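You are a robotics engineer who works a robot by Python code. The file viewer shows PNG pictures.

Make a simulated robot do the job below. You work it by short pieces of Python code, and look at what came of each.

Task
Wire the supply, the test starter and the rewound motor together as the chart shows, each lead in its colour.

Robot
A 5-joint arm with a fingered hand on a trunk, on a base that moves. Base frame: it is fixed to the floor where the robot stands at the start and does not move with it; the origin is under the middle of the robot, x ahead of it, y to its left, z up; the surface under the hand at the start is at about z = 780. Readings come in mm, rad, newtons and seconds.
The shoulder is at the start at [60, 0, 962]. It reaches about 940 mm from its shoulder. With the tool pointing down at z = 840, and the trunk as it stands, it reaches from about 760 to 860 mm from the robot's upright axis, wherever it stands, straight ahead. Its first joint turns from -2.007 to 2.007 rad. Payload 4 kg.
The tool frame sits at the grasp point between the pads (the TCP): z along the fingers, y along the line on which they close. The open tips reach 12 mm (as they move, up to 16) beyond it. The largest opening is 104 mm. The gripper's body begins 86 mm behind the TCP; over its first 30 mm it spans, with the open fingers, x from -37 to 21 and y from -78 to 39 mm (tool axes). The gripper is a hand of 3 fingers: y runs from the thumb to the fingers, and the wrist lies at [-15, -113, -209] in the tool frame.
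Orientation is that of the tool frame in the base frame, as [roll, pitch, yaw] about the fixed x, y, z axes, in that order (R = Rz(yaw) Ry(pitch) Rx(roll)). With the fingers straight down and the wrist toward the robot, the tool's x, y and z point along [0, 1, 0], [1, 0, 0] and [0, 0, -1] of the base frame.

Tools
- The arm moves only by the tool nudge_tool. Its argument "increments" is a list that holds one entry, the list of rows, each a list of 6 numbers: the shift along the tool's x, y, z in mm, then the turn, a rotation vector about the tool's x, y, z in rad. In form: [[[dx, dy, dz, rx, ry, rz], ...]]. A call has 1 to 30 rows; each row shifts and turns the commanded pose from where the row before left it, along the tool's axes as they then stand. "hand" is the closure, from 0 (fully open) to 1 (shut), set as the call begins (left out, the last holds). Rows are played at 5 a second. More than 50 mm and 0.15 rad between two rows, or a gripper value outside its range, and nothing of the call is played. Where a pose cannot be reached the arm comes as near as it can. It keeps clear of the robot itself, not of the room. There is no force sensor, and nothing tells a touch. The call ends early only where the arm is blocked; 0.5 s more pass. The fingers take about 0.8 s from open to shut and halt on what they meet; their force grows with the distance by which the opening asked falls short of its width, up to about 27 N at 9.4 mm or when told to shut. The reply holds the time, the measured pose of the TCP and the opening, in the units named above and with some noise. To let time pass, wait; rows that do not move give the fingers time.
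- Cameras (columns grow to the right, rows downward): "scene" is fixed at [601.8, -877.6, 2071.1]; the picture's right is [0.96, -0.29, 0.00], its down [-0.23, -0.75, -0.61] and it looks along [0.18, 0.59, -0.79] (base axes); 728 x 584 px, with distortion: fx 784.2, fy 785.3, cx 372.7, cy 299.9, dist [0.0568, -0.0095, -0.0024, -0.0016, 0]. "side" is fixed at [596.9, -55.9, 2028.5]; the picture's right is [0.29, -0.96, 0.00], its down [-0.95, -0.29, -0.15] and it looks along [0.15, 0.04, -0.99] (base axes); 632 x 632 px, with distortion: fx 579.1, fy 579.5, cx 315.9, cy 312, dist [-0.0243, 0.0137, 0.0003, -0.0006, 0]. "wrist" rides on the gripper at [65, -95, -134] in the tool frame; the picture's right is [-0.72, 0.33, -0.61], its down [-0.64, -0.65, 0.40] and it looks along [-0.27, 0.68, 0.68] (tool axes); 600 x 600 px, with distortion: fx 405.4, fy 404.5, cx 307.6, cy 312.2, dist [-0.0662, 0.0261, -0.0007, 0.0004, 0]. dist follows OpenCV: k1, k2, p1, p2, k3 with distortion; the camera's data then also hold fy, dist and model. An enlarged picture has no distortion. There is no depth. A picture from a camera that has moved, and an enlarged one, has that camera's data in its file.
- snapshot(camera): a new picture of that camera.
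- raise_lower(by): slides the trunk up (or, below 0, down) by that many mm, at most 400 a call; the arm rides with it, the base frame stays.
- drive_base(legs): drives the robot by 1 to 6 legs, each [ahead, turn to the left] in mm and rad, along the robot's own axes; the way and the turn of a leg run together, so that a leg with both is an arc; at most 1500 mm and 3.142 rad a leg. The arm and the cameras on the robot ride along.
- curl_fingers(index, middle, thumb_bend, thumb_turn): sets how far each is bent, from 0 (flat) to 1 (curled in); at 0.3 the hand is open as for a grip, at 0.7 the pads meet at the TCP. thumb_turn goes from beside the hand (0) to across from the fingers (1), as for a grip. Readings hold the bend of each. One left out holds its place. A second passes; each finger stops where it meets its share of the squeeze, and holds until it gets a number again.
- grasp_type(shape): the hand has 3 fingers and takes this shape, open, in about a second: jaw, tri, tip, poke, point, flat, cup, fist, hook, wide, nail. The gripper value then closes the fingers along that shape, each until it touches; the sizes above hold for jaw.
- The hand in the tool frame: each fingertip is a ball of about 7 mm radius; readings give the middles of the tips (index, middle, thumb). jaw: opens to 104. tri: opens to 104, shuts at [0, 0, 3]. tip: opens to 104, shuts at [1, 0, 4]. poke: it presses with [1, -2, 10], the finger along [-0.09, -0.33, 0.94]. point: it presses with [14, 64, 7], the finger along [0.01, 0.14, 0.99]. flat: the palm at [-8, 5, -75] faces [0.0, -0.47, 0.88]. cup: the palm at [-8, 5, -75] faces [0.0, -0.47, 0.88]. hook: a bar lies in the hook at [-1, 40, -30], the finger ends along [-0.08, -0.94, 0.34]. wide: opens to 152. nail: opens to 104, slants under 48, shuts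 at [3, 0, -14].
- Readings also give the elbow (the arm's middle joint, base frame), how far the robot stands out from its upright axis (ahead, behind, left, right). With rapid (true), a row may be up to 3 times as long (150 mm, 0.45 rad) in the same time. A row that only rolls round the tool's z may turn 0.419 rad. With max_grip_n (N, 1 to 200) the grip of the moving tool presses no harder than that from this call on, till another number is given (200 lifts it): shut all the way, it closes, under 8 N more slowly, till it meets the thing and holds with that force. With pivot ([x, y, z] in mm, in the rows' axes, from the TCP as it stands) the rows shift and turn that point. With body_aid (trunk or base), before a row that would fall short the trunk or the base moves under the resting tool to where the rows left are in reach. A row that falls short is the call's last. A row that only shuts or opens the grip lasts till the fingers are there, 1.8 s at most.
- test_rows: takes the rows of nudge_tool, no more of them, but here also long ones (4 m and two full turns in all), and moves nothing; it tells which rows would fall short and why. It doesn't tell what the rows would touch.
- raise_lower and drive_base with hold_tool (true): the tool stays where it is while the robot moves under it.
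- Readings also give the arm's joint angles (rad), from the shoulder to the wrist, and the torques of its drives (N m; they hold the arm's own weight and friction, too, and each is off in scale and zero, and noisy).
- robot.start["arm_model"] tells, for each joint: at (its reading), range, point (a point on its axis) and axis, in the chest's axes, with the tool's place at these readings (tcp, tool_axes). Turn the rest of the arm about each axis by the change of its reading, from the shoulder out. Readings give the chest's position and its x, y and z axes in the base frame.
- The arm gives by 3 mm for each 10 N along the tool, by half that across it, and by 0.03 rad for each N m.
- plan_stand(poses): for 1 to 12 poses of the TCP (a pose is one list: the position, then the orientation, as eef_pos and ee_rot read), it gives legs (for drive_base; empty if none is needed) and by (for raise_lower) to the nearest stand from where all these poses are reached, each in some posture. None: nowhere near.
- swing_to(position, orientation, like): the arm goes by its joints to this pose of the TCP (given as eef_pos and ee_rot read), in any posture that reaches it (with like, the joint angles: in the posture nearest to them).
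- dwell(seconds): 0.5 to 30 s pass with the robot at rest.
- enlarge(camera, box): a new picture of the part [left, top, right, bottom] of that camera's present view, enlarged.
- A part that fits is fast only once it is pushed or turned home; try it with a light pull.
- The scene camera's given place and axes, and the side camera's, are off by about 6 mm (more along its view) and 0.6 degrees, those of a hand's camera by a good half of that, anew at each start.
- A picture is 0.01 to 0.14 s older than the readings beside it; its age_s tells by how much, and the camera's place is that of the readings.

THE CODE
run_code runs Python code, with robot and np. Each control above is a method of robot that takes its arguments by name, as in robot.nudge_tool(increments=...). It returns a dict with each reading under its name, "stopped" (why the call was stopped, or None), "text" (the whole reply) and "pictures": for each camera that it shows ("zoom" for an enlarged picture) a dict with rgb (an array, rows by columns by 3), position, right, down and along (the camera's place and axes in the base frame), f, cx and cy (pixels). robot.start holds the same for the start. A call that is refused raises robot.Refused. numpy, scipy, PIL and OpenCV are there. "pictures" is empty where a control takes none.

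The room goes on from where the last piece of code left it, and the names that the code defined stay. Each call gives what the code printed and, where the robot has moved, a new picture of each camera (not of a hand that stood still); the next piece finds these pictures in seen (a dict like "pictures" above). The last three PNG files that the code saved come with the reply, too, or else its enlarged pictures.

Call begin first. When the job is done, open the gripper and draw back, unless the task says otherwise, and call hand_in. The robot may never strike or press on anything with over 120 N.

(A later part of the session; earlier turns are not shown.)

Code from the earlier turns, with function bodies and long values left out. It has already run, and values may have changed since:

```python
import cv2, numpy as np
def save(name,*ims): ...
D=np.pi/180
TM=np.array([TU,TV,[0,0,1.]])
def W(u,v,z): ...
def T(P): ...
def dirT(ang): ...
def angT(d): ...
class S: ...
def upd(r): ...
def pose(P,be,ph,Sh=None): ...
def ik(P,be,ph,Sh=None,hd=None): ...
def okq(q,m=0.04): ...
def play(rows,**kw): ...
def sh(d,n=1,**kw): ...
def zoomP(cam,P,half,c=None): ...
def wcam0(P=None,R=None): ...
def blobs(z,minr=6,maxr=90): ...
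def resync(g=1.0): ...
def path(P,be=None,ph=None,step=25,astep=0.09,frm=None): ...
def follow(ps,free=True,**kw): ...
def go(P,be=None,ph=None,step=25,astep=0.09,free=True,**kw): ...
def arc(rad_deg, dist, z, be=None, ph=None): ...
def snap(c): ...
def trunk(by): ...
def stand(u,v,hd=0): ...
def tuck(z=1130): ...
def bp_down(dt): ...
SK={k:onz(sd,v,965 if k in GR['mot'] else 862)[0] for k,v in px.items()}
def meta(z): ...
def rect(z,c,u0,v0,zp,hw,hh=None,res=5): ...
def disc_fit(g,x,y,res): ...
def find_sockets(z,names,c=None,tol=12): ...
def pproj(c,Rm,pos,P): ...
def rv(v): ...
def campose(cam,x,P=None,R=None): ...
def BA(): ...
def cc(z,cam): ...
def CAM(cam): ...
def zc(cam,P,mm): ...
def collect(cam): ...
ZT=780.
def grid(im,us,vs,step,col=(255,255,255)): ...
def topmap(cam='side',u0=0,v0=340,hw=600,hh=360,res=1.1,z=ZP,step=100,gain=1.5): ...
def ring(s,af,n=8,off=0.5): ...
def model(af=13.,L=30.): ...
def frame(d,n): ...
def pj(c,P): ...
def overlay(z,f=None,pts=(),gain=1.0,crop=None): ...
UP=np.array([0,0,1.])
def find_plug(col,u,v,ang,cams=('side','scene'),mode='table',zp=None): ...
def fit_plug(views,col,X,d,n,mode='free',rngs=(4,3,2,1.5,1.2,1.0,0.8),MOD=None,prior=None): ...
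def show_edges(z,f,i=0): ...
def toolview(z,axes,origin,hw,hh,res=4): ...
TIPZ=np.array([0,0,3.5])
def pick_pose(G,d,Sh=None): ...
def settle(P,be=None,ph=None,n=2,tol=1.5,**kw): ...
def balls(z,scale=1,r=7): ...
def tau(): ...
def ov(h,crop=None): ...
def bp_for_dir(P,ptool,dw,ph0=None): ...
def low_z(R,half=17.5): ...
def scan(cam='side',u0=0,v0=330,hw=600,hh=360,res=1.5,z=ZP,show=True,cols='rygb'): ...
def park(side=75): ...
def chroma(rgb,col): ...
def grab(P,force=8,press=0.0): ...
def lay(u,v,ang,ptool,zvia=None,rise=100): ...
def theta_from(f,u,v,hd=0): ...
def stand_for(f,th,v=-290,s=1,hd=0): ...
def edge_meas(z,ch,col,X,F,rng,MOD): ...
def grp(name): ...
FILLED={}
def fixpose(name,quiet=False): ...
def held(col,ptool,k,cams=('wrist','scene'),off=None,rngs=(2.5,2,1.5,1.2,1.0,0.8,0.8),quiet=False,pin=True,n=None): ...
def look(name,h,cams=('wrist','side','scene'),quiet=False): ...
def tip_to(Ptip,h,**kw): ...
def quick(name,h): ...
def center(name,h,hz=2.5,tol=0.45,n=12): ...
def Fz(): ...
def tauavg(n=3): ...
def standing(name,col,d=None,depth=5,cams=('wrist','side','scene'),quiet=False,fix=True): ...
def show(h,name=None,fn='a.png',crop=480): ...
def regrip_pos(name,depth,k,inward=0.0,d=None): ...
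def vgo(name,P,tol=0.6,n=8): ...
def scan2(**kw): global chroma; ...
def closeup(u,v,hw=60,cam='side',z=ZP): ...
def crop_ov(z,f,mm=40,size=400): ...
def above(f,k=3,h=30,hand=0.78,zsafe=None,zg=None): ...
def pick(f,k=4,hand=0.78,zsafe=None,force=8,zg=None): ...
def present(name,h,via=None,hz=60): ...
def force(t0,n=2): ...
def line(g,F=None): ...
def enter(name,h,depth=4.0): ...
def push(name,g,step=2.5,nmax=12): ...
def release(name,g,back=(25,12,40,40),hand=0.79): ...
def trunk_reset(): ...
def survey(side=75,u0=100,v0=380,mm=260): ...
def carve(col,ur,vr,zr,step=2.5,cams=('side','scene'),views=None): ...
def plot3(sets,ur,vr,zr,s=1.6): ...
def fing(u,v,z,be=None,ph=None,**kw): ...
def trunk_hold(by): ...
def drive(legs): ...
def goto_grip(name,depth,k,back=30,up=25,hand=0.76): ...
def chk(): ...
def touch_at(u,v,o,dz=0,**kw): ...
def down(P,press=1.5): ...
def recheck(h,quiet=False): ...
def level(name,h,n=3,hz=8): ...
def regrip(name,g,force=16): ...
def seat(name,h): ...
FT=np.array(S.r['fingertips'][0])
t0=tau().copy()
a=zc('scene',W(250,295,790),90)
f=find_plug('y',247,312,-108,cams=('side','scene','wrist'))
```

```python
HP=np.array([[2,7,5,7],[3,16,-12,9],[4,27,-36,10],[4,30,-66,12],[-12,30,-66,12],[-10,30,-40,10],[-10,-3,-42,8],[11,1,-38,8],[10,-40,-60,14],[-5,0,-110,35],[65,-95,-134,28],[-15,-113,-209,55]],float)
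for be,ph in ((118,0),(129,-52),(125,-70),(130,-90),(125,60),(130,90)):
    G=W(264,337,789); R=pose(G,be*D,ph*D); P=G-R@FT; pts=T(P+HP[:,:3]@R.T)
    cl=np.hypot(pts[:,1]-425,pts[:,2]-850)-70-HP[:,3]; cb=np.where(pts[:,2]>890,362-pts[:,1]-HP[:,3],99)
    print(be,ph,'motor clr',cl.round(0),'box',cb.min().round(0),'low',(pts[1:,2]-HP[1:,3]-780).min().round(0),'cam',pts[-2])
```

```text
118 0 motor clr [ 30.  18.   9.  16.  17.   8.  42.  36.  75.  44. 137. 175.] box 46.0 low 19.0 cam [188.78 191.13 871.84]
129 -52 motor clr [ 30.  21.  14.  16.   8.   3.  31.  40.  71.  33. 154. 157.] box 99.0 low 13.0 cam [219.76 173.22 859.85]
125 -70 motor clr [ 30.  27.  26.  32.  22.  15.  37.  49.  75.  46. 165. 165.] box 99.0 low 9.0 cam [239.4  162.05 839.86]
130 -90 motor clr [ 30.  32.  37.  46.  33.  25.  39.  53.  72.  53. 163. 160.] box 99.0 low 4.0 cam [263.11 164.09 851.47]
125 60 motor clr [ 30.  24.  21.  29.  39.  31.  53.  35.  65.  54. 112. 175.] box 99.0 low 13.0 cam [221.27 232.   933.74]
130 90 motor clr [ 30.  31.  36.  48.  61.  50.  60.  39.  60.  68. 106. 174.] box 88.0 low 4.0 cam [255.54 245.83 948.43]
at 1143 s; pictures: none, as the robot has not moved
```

```python
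fing(262,280,880,125*D,60*D,astep=0.12); fing(263,315,815); resync(0.5); fing(264,337,808,step=8); resync(0.5); fing(264,337,797,step=5); fing(264,337,790,step=4,free=False); print(T(S.P+S.R@FT))
fing(262,320,790,step=5,free=False); fing(259,309,790,step=4,free=False); print(T(S.P+S.R@FT))
fing(262,314,800,step=5); fing(268,310,830,step=12); fing(330,270,900)
f=find_plug('y',245,305,-60)
save('a.png',closeup(255,290,80),*ov(f,crop=400))
```

```text
[265.   338.86 788.98]
[259.58 308.77 790.17]
Traceback (most recent call last):
  File "code89", line 5, in <module>
    save('a.png',closeup(255,290,80),*ov(f,crop=400))
                                      ~~^^^^^^^^^^^^
  File "code23", line 16, in ov
    def ov(h,crop=None): return [overlay(z,h if 'X' in h else None,crop=crop) for z in h['views']]
                                                                                       ~^^^^^^^^^
TypeError: 'NoneType' object is not subscriptable
at 1155 s; pictures: scene, wrist, side, 1585_zoom.png, 1586_zoom.png, 1587_zoom.png
```

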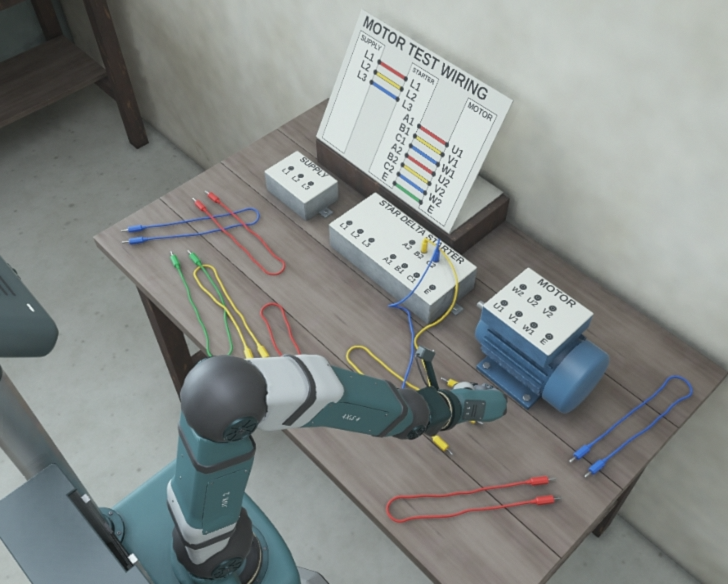

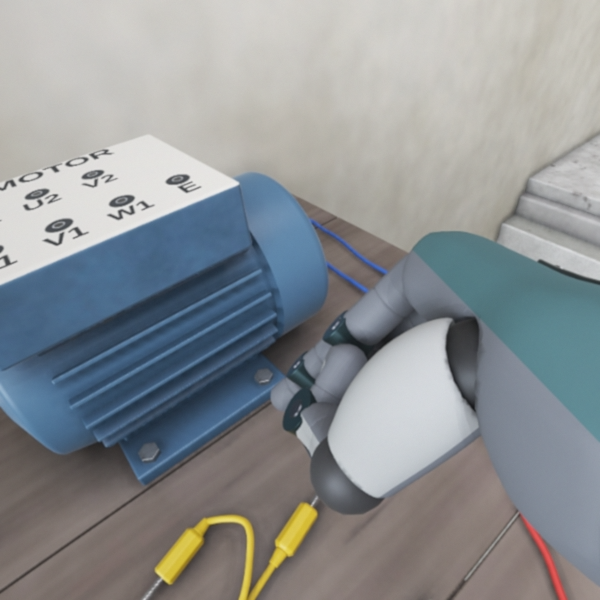

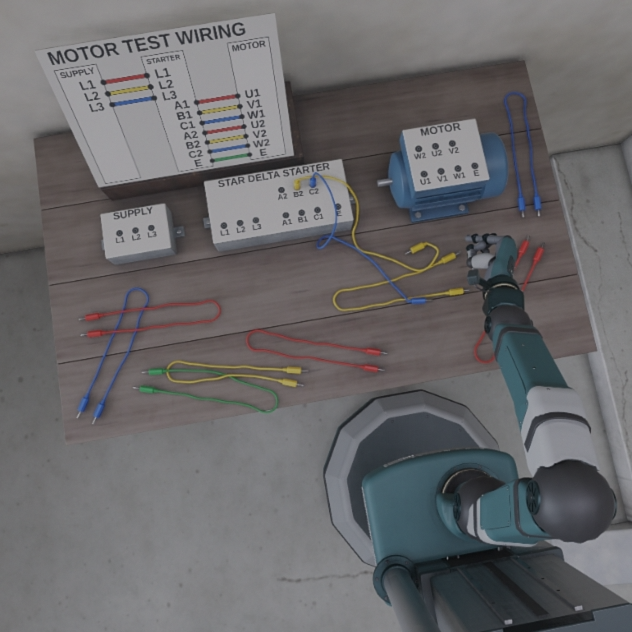

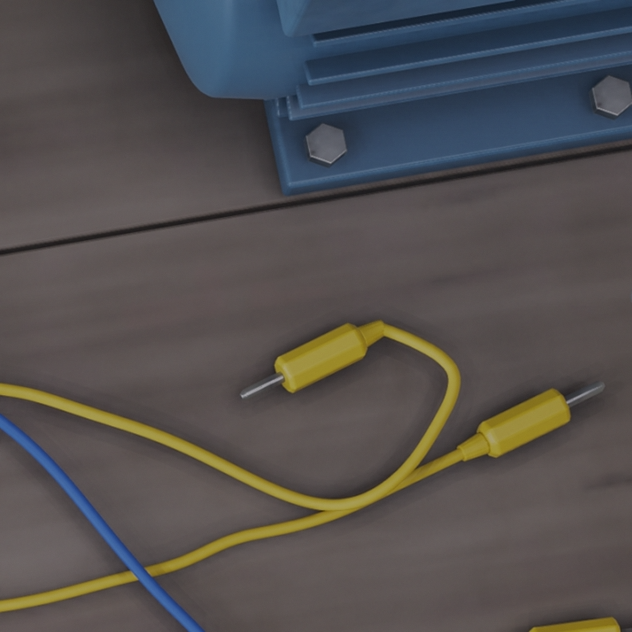

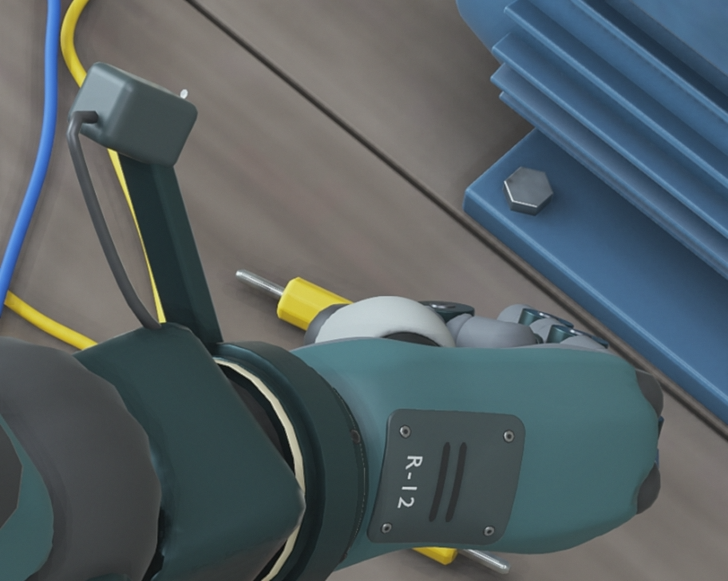

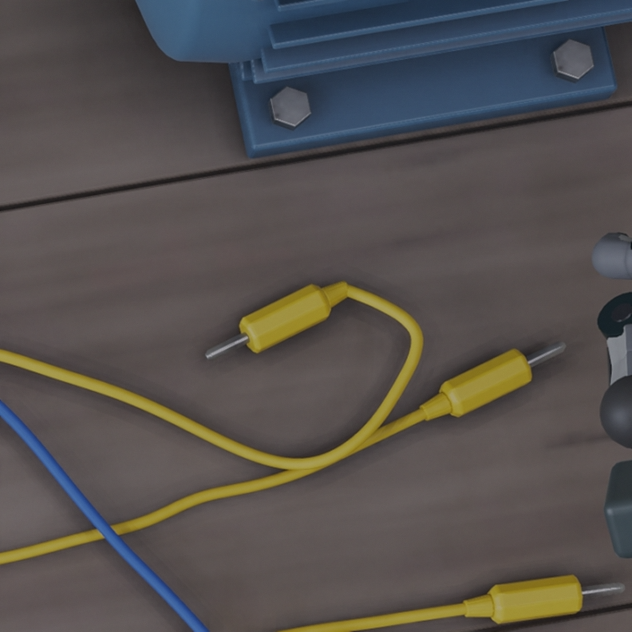

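```python
def hand_pts(half=17.5):
    return np.array([[0,half,4,8],[0,-half,3,8.5],[0,half+8,-9,8.5],[0,-half-8,-16,9],[3,half+17,-30,10],[3,half+14,-50,11],[0,-half-18,-49,14],[-10,3,-30,9],[-11,32,-28,10],[-3,20,-70,22],[-3,-10,-100,32],[-8,-55,-145,40],[65,-95,-134,28],[-15,-113,-209,55]],float)
OBS={'supply':((-420,-283),(368,465),(780,840)),'starter':((-192,108),(357,497),(780,850)),'tbox':((222,375),(362,490),(880,955)),'foot':((243,375),(350,500),(780,792)),'chartbase':((-420,20),(505,690),(780,868)),'chart':((-410,10),(520,690),(860,1130))}
def clear(P,be,ph,half=17.5,skip=(),table=False):
    H=hand_pts(half); R=pose(P,be,ph); pts=T(P+H[:,:3]@R.T); out={}
    for k,b in OBS.items():
        b=np.array(b,float); d=np.linalg.norm(np.maximum(np.maximum(b[:,0]-pts,pts-b[:,1]),0),axis=1)-H[:,3]; out[k]=(d.min(),d.argmin())
    d=np.hypot(np.maximum(np.hypot(pts[:,1]-425,pts[:,2]-850)-69,0),np.maximum(np.maximum(208-pts[:,0],pts[:,0]-445),0))-H[:,3]; out['motor']=(d.min(),d.argmin())
    for k in FILLED:
        if k in skip: continue
        s=T(SK[k]); d=np.hypot(np.hypot(pts[:,0]-s[0],pts[:,1]-s[1]),np.maximum(pts[:,2]-s[2]-31,0))-H[:,3]-6.5; out[k]=(d.min(),d.argmin())
    if table: d=pts[2:,2]-H[2:,3]-780; out['table']=(d.min(),d.argmin()+2)
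    o=sorted(out.items(),key=lambda x:x[1][0])[:3]; return [(k,round(float(v[0]),1),int(v[1])) for k,v in o]
upd(robot.grasp_type(shape='tip')); play([[0]*6]*3,hand=0.78,max_grip_n=8); print(S.w)
go(W(400,200,950),135*D,0)
f=find_plug('y',245,293,-108)
P,be,ph,pt=pick_pose(f['C'],f['d']); print(be/D,ph/D,pt,clear(P,be,ph,table=True))
for ang in (-45,-50,-55):
    Pp=W(235,270,790); b2,p2=bp_for_dir(Pp,pt,dirT(ang)); print(ang,b2/D,p2/D,clear(Pp,b2,p2,table=True),pose(Pp,b2,p2)[2])
save('a.png',closeup(255,290,80),*ov(f,crop=400))
```

```text
21.5
y C [244.57 290.88 786.5 ] ang -106.6 pitch 0.0 [74, 4] 77 med 0.03 bias 0.05
140.78678008072 -22.64309883933651 [ 0.97  0.   -0.24] [('table', 10.1, 2), ('motor', 28.0, 8), ('foot', 28.7, 2)]
-45 197.06463087846194 31.310255858372223 [('tbox', -21.0, 11), ('table', -12.8, 2), ('motor', -9.7, 10)] [-0.15 -0.78 -0.61]
-50 198.99171944218756 26.296634797085236 [('tbox', -28.0, 11), ('motor', -15.0, 10), ('table', -13.7, 2)] [-0.14 -0.8  -0.58]
-55 201.58089456660383 21.243428330619697 [('tbox', -36.1, 11), ('motor', -20.4, 10), ('table', -14.9, 2)] [-0.13 -0.83 -0.54]
at 1161 s; pictures: scene, wrist, side, a.png
```

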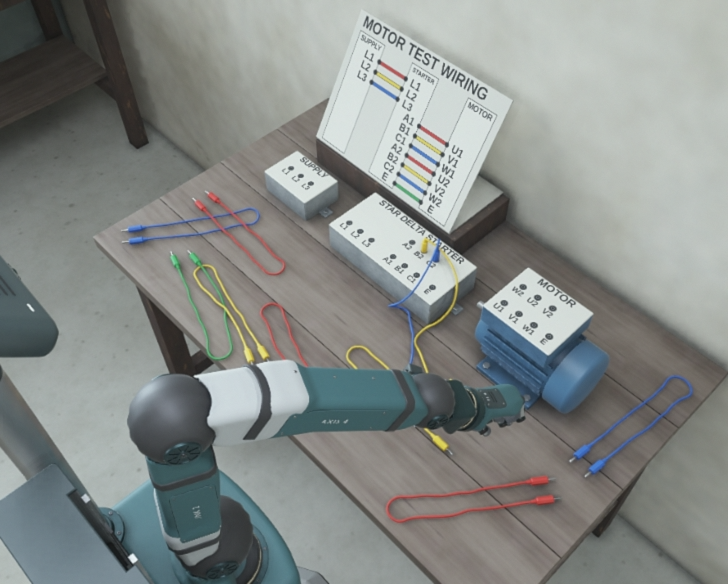

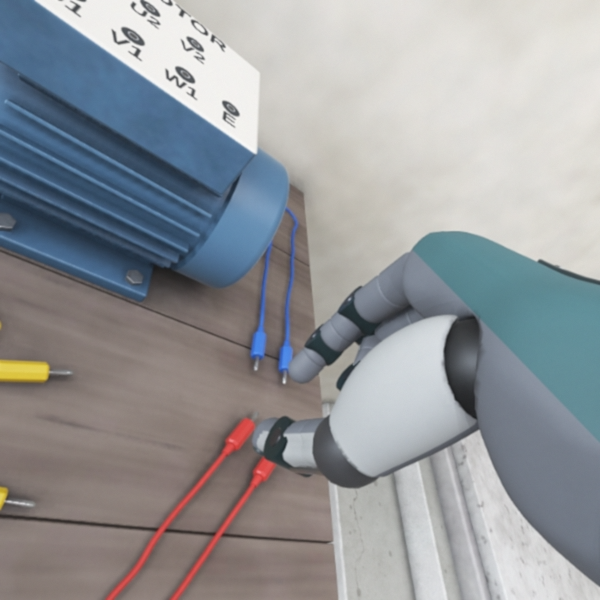

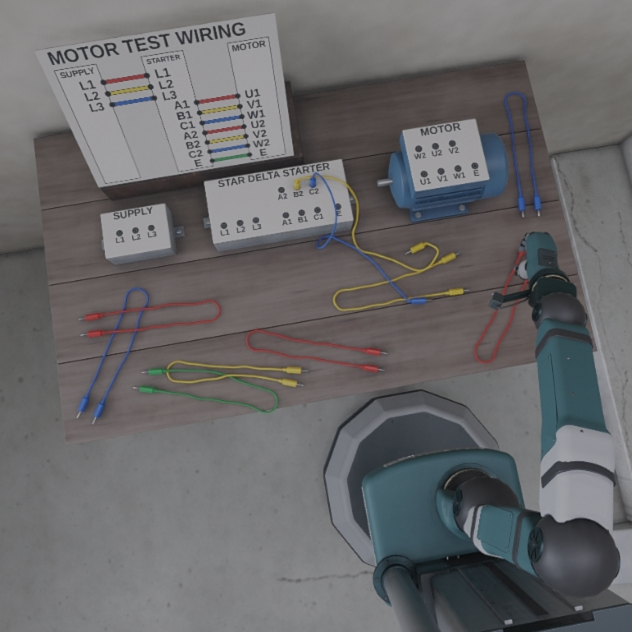

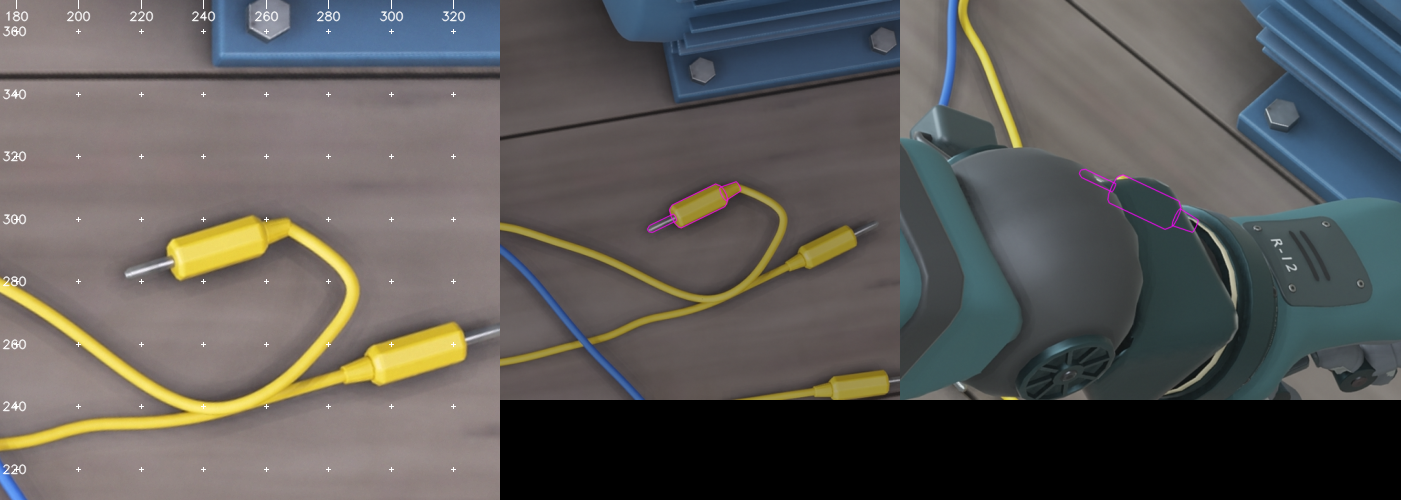

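```python
def fam(G,t):
    be,ph=bp_down([np.sin(t),0,np.cos(t)]); P=G-pose(G,be,ph)@TIPZ; P=G-pose(P,be,ph)@TIPZ; return P,be,ph
def grab(f,k=4,hand=0.78,zsafe=None,force=8,zg=None):
    P,be,ph,pt=above(f,k,22,hand,zsafe,zg)
    z=zc('wrist',f['C'],40); g=fit_plug([z],f['col'],f['X'],f['d'],UP,'table',rngs=(3,2,1.5,1,0.8))
    if g is not None:
        dy=(g['C']-f['C'])@S.R[:,1]-(S.P-S.Pc)@S.R[:,1]; print('wrist check',(g['C']-f['C'])@TM.T,g['n'],'dy %.1f'%dy)
        if g['inl']>25 and abs(dy)<4: P=P+S.R[:,1]*dy*0.6
    down(P); a=zc('wrist',S.P,35)
    play([[0]*6]*4,hand=1.0,max_grip_n=force); return P,pt,a
def swivel(th1,to=None,z=788.6,s=1,dth=4):
    R=pose(S.Pc,S.be,S.ph); G0=S.Pc+R@TIPZ; dn=R.T@(-UP); t0=np.arctan2(dn[0],dn[2]); t1=-s*th1*D
    G0[2]=z; G1=G0.copy() if to is None else W(to[0],to[1],z); n=int(max(abs(t1-t0)/D/dth,np.linalg.norm(G1-G0)/10))+1
    ps=[fam(G0+(G1-G0)*i/n,t0+(t1-t0)*i/n) for i in range(n+1)]
    for p in ps:
        if not okq(ik(*p),0): raise Exception('unreachable swivel')
    print('swivel clear',min((clear(*p)[0] for p in ps),key=lambda x:x[1]))
    follow(ps,free=False); print('swivelled w',S.w,S.err)
P,pt,a=grab(f,4); print(S.w)
swivel(15); b=zc('wrist',S.P,45); swivel(45); c=zc('wrist',S.P,45)
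h=held('y',[np.cos(45*D),0,np.sin(45*D)],4,cams=('wrist',),pin=False)
save('a.png',a,b,c); show(h,fn='b.png')
```

```text
pick theta -14.4 s 1.0 be 140.7 ph -23.1 q [ 0.03  0.4   0.    2.08  0.   -0.03 -0.4 ]
wrist check [1.08 0.4  0.  ] [56] dy 0.4
down err [-0.43  0.14  1.81] Fz 6.8
10.6
swivel clear ('motor', 20.8, 5)
swivelled w 9.4 [-1.02 -1.4   0.92]
swivel clear ('foot', 27.6, 2)
swivelled w 10.6 [-0.29  0.46  1.03]
held: theta 32.9 pt [ 0.84 -0.05  0.54] k 4.9 off [-0.58 -0.87  0.82] tt [29.52 -2.56 23.82] [53] 47 dil [0.1]
at 1173 s; pictures: scene, wrist, side, a.png, b.png
```

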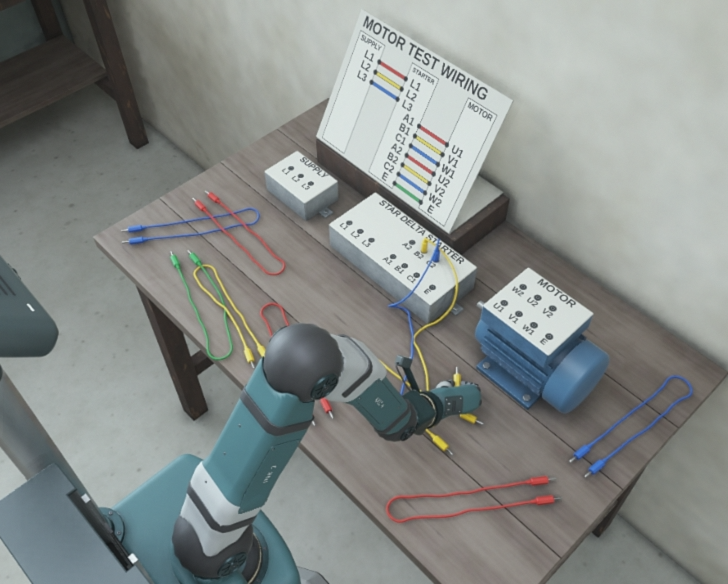

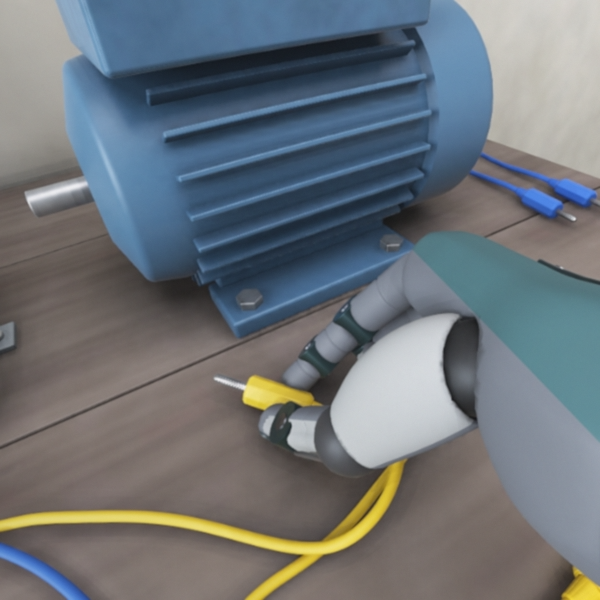

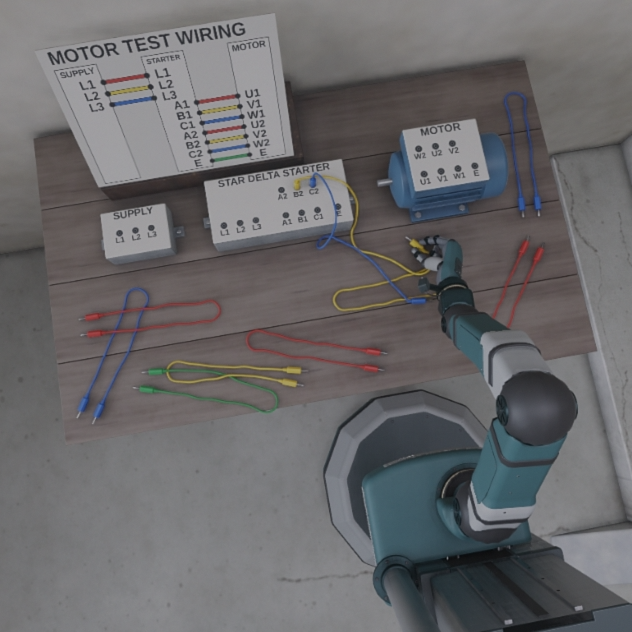

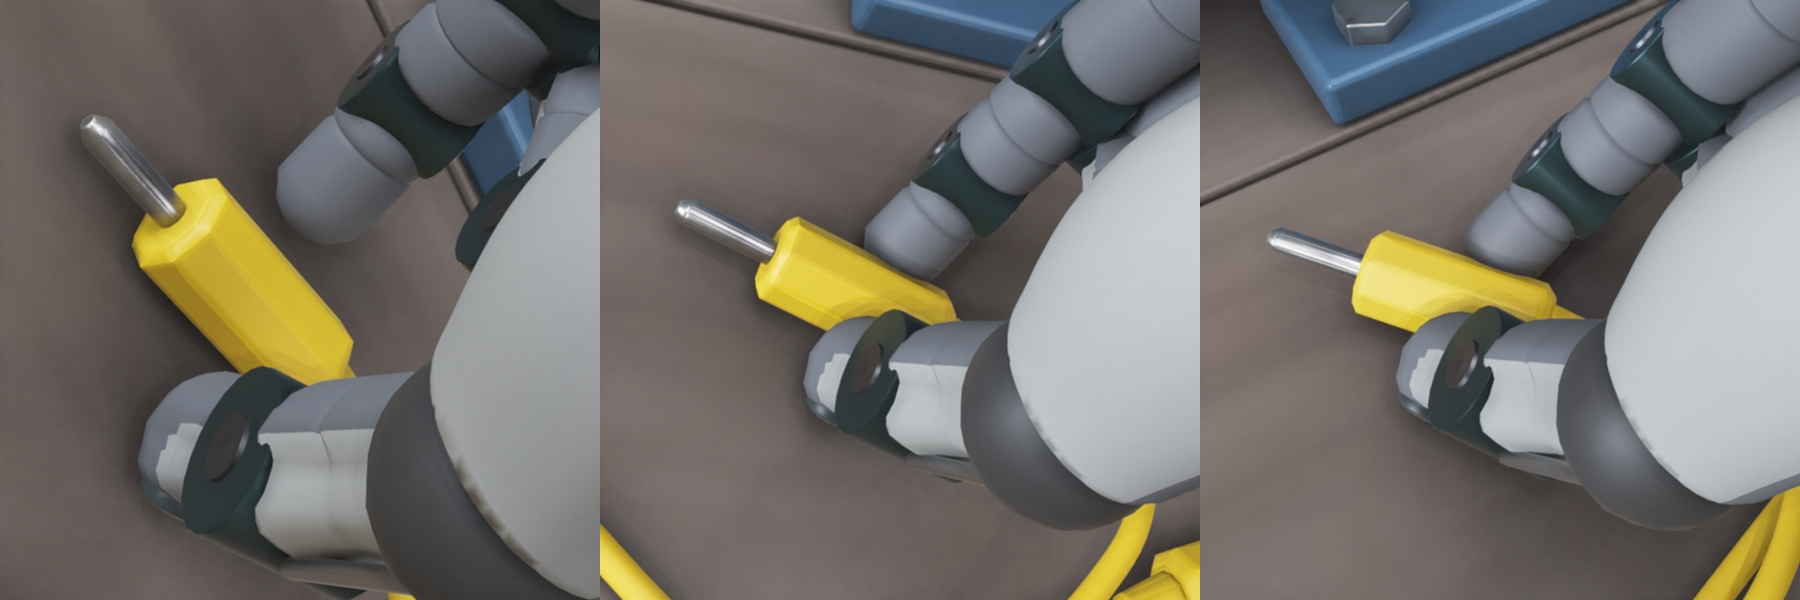

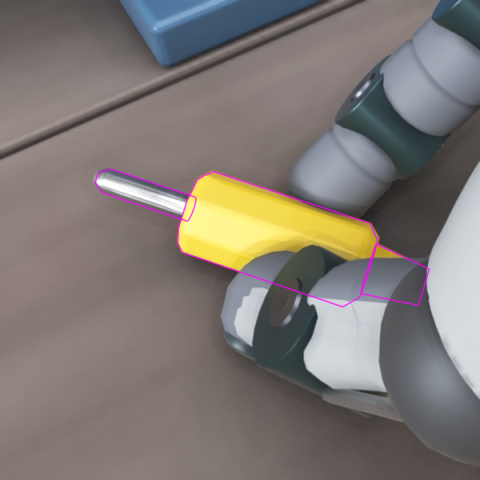

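```python
def letgo(rise=22):
    play([[0]*6]*3,hand=0.78); go(S.Pc+[0,0,rise],step=8)
def refind(col,k=4):
    R=pose(S.Pc,S.be,S.ph); G=T(S.Pc+R@TIPZ); dn=R.T@(-UP); t=np.arctan2(dn[0],dn[2]); d=R@np.array([np.cos(t),0,-np.sin(t)]); C=G+k*(d@TM.T)
    return find_plug(col,C[0],C[1],angT(d),cams=('wrist','side','scene'))
letgo(); f=refind('y')
h=pick(f,4); save('a.png',h['pre'],*ov(h)); 
bi,fi=bp_down(h['pt']); print(bi/D,fi/D); Pt=SK['V2']+[0,0,5]; P=Pt-pose(Pt,bi,fi)@h['tt']; print(ik(P,bi,fi),clear(P,bi,fi,13),TM@pose(P,bi,fi))
```

```text
y C [246.12 297.17 786.5 ] ang -67.8 pitch 0.0 [3, 76, 22] 95 med 0.05 bias 0.10
pick theta 13.7 s 1.0 be 140.9 ph 22.1 q [ 0.09  0.41  0.    2.1   0.   -0.05  0.39]
wrist check [-0.88 -0.53  0.  ] [52] dy -0.1
down err [ 1.5  -0.76  2.3 ] Fz 6.1
lifted 9.2 [[0.6, 9.4, 4.5], [-8.5, -3.2, -54.8], [0.5, -14.9, 2.8]]
held: theta 21.5 pt [0.93 0.   0.37] k 5.0 off [-2.1  -0.88  5.33] tt [31.37 -0.73 22.02] [51] 42 dil [0.26]
107.1882889158971 -76.86516159542
[ 0.07  0.37  0.    1.82  0.   -0.31 -1.34] [('tbox', 32.5, 1), ('motor', 68.9, 1), ('foot', 182.6, 12)] [[-0.25 -0.73  0.63]
 [-0.27  0.68  0.68]
 [-0.93 -0.   -0.37]]
at 1185 s; pictures: scene, wrist, side, a.png
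```

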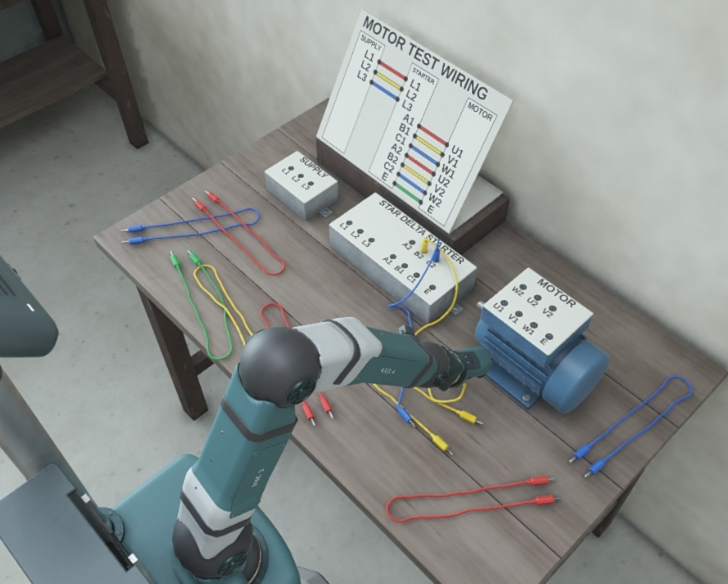

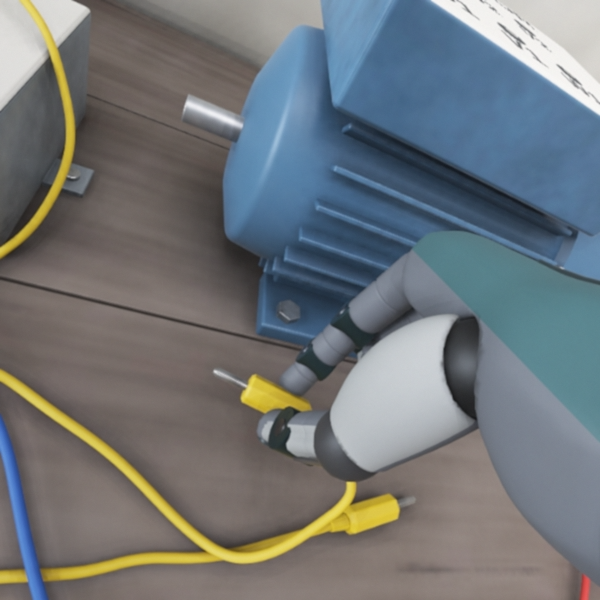

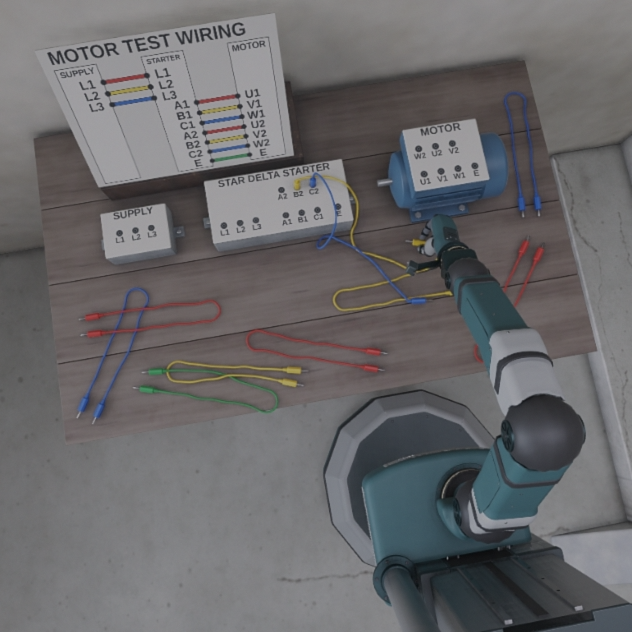

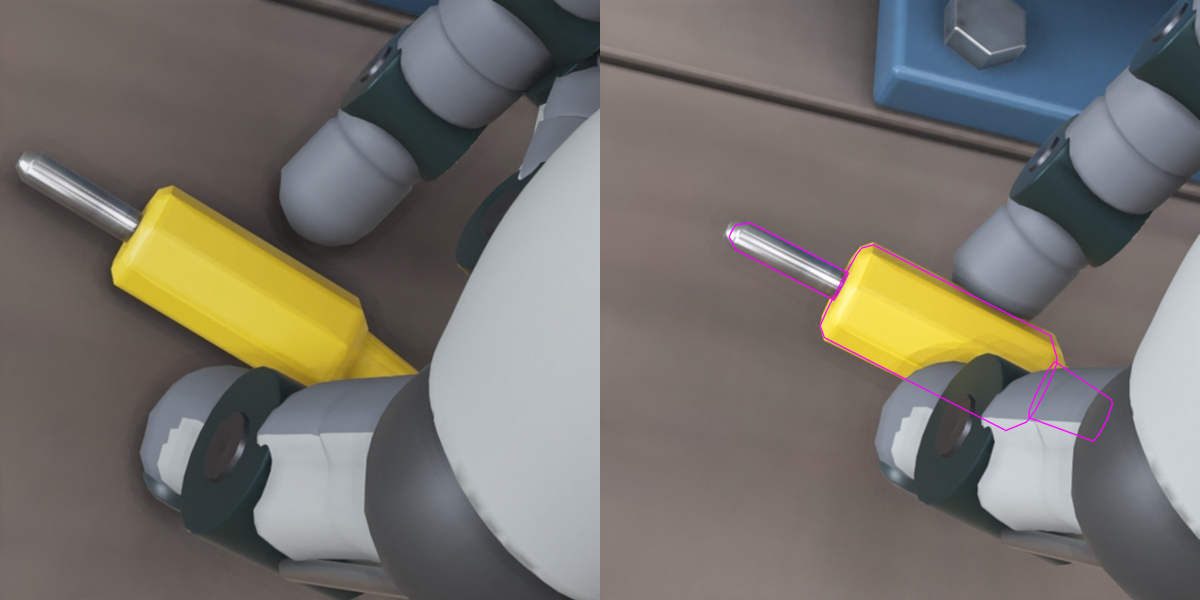

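```python
go(S.Pc-[0,0,20],step=8); go(S.Pc-[0,0,8],step=4); letgo()
f=refind('y'); save('b.png',*ov(f,crop=400))
P,pt,a=grab(f,4); print(S.w)
swivel(56,z=788.0); h=held('y',[np.cos(45*D),0,np.sin(45*D)],4,cams=('wrist',),pin=False,off=np.array([-.6,-.8,.8])); b=ov(h)[0]
go(S.Pc+[0,0,8],step=4); go(S.Pc+[0,0,22],step=8); h=recheck(h); print(S.w)
save('a.png',a,b,*ov(h))
```

```text
y C [245.99 295.77 786.5 ] ang -81.6 pitch 0.0 [48, 49, 23] 103 med 0.07 bias -0.34
pick theta 3.5 s 1.0 be 142.9 ph 5.7 q [0.07 0.41 0.   2.06 0.   0.02 0.1 ]
wrist check [0.6  0.34 0.  ] [51] dy 0.7
down err [ 0.06 -0.51  1.31] Fz 2.7
11.6
swivel clear ('motor', 18.0, 5)
swivelled w 11.5 [ 0.66 -0.71  2.44]
held: theta 36.8 pt [ 0.8  -0.06  0.6 ] k 3.9 off [ 0.37 -0.91 -0.59] tt [28.29 -3.08 23.77] [53] 48 dil [0.05]
held: theta 29.9 pt [ 0.87 -0.02  0.5 ] k 3.7 off [-0.21 -0.85  0.34] tt [29.87 -1.56 21.12] [50] 46 dil [0.09]
11.6
at 1200 s; pictures: scene, wrist, side, b.png, a.png
```

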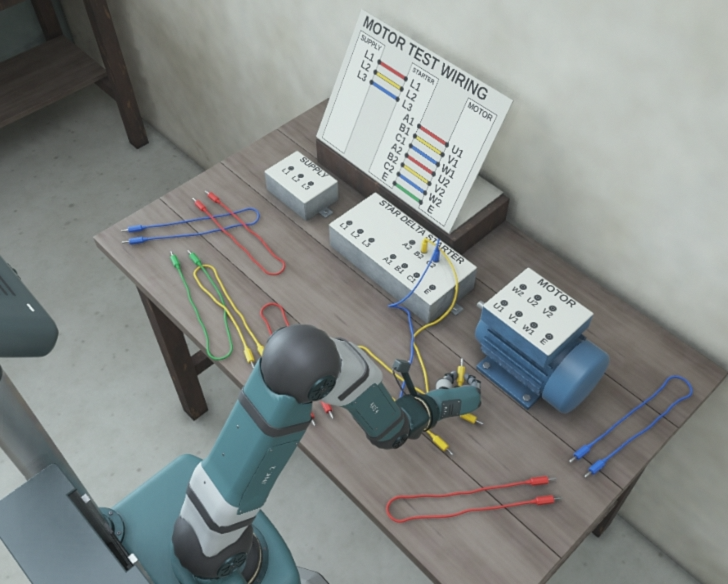

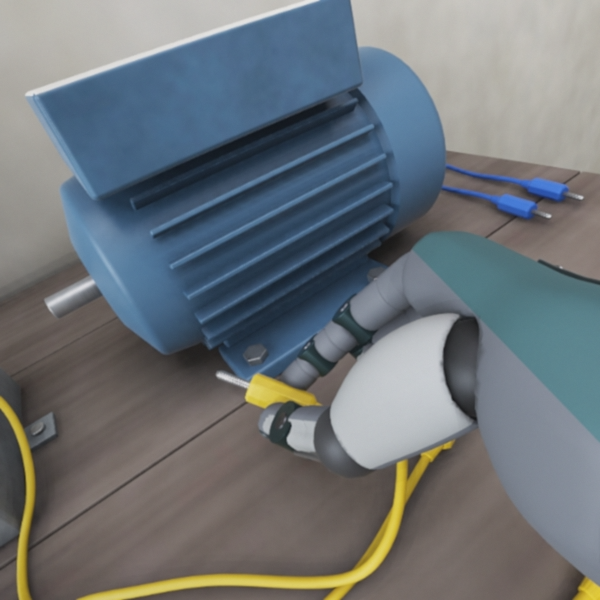

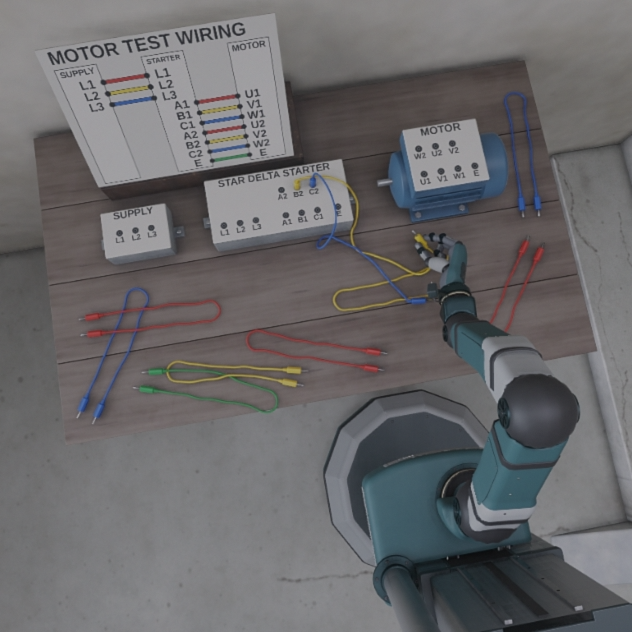

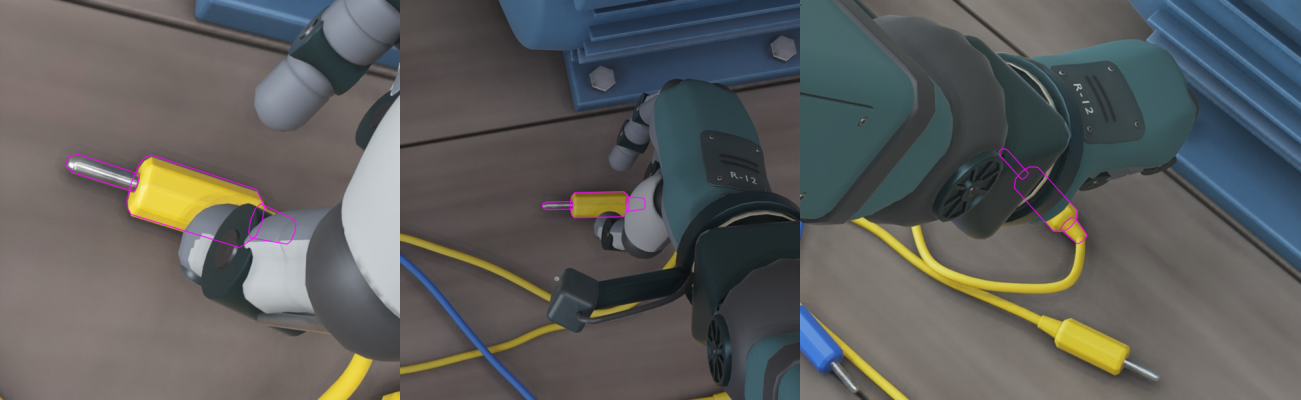

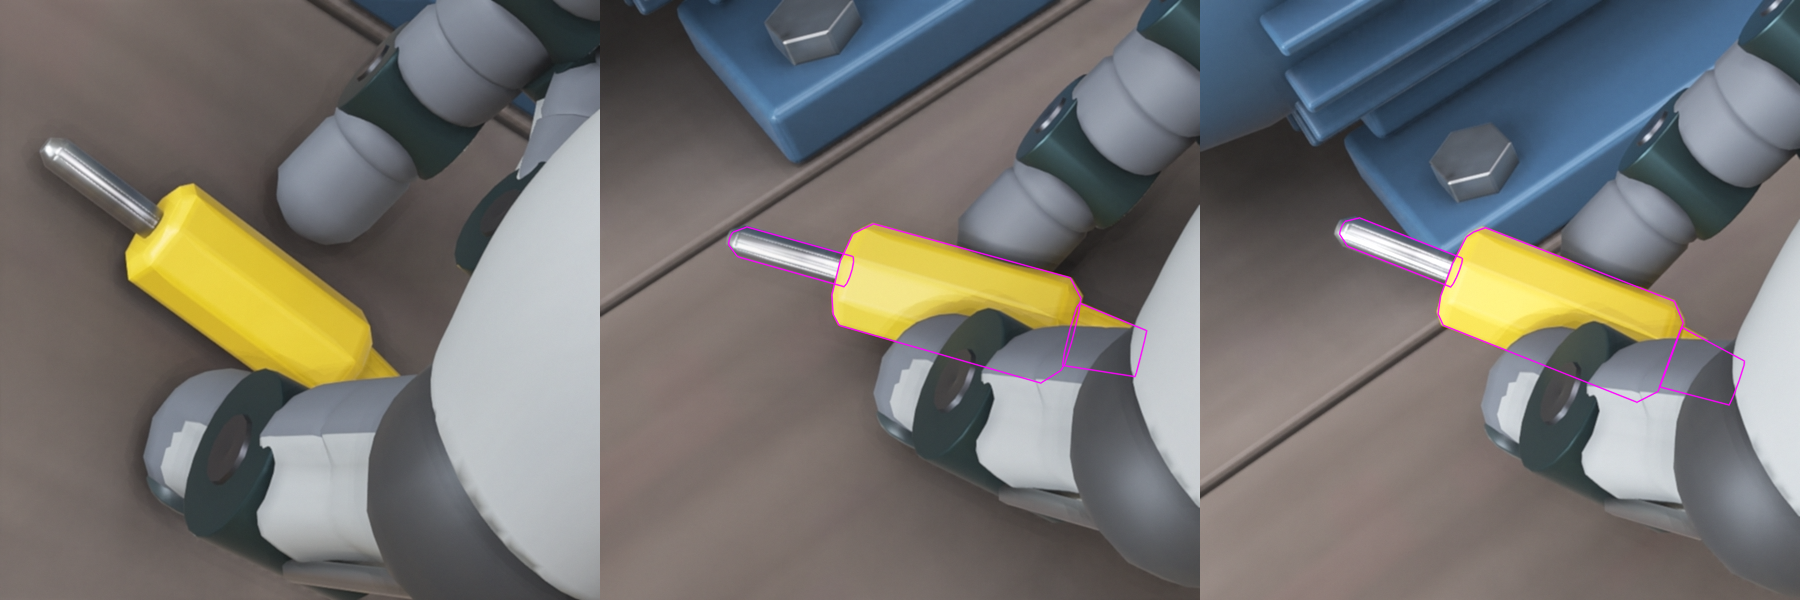

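```python
def flatten(col,th=46,s=1,k=4,gap=0.83):
    R=pose(S.Pc,S.be,S.ph); G=S.Pc+R@TIPZ; G[2]=ZT+7.4
    P,be,ph=fam(G,-s*th*D)
    if S.Pc[2]>P[2]+10: go(P+[0,0,8],be,ph,step=6,free=False)
    go(P+[0,0,2],be,ph,step=3,free=False); go(P-[0,0,1.2],step=2,free=False)
    play([[0]*6]*3,hand=gap); w0=S.w; a=zc('wrist',S.P,35); play([[0]*6]*4,hand=1.0,max_grip_n=8); print('flatten gap',w0,'w',S.w,(S.P-P)@TM.T)
    go(P+[0,0,8],step=4); go(P+[0,0,26],step=8)
    h=held(col,[s*np.cos(th*D),0,np.sin(th*D)],k,cams=('wrist',),pin=False); h['pre']=a; return h
h=flatten('y'); save('a.png',h['pre'],*ov(h)); print(S.w)
```

```text
flatten gap 19.0 w 12.1 [ 0.19 -0.16  0.67]
held: theta 64.9 pt [ 0.42 -0.    0.91] k 3.1 off [-3.83 -0.78  1.79] tt [10.66 -0.9  36.19] [34] 30 dil [0.27]
11.8
at 1208 s; pictures: scene, wrist, side, a.png
```

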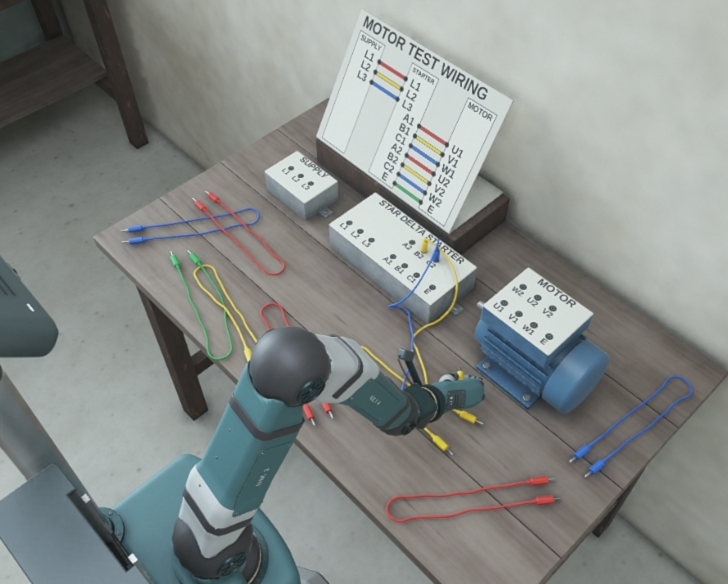

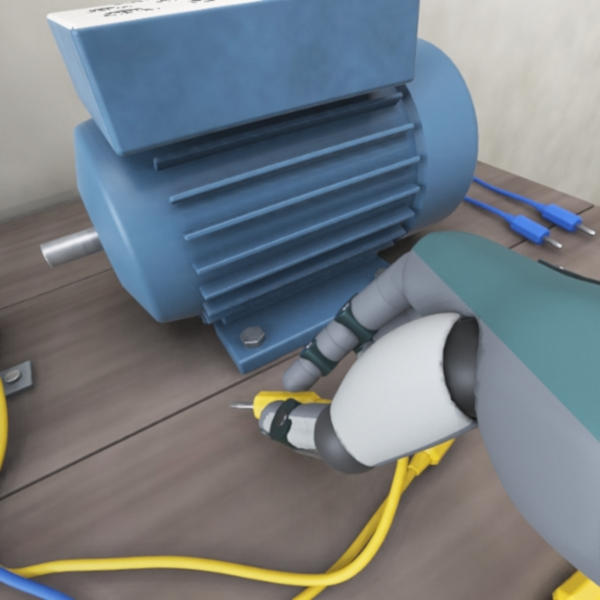

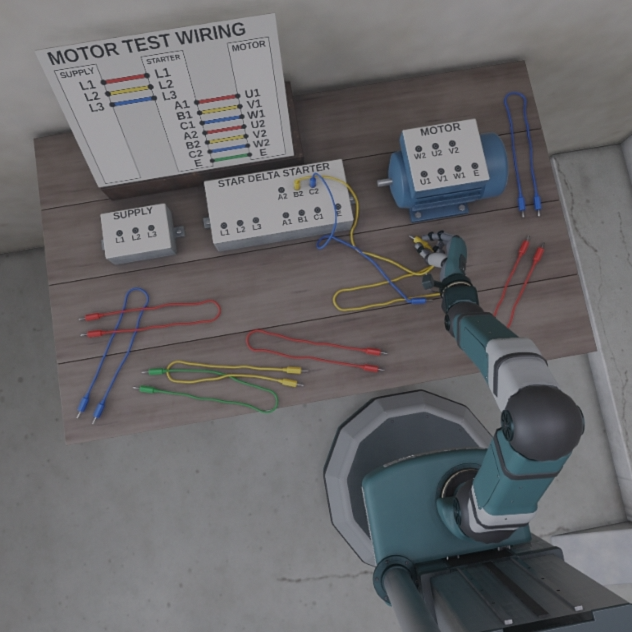

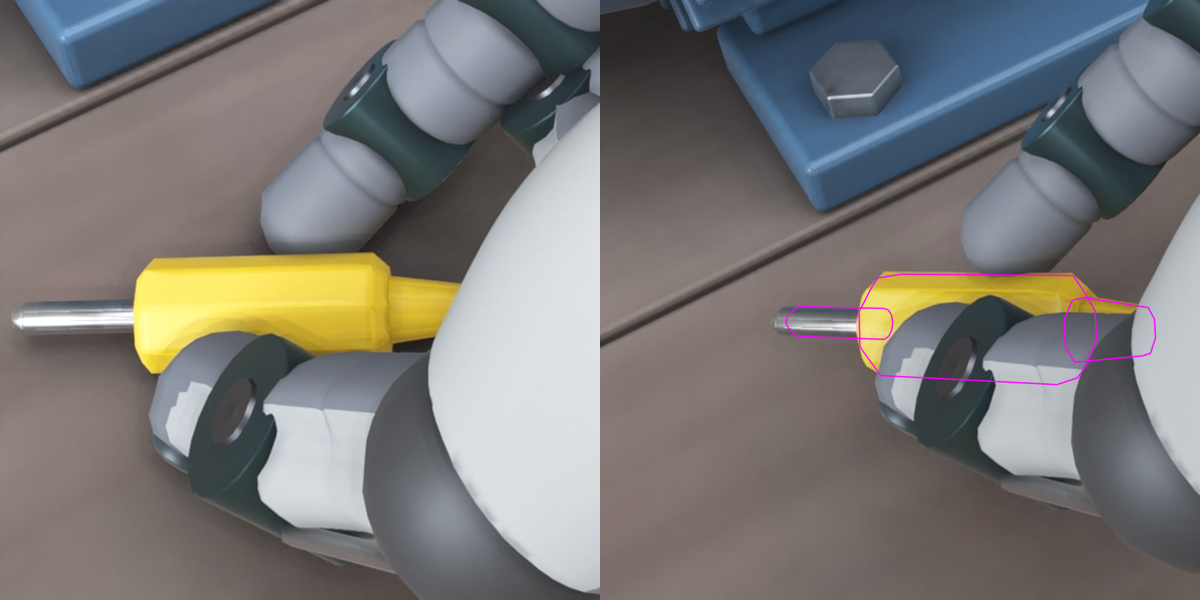

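```python
go(S.Pc-[0,0,16],step=8); go(S.Pc-[0,0,8],step=4); letgo(30)
z=[zc('wrist',W(246,296,786),50),zc('side',W(246,296,786),50)]; save('a.png',*z)
f=find_plug('y',246,296,-70,cams=('wrist','side')); save('b.png',*ov(f,crop=400))
```

```text
big err [-0.95  0.28  4.57]
Traceback (most recent call last):
  File "code95", line 3, in <module>
    f=find_plug('y',246,296,-70,cams=('wrist','side')); save('b.png',*ov(f,crop=400))
                                                                      ~~^^^^^^^^^^^^
  File "code23", line 16, in ov
    def ov(h,crop=None): return [overlay(z,h if 'X' in h else None,crop=crop) for z in h['views']]
                                                                                       ~^^^^^^^^^
TypeError: 'NoneType' object is not subscriptable
at 1213 s; pictures: scene, wrist, side, a.png
```

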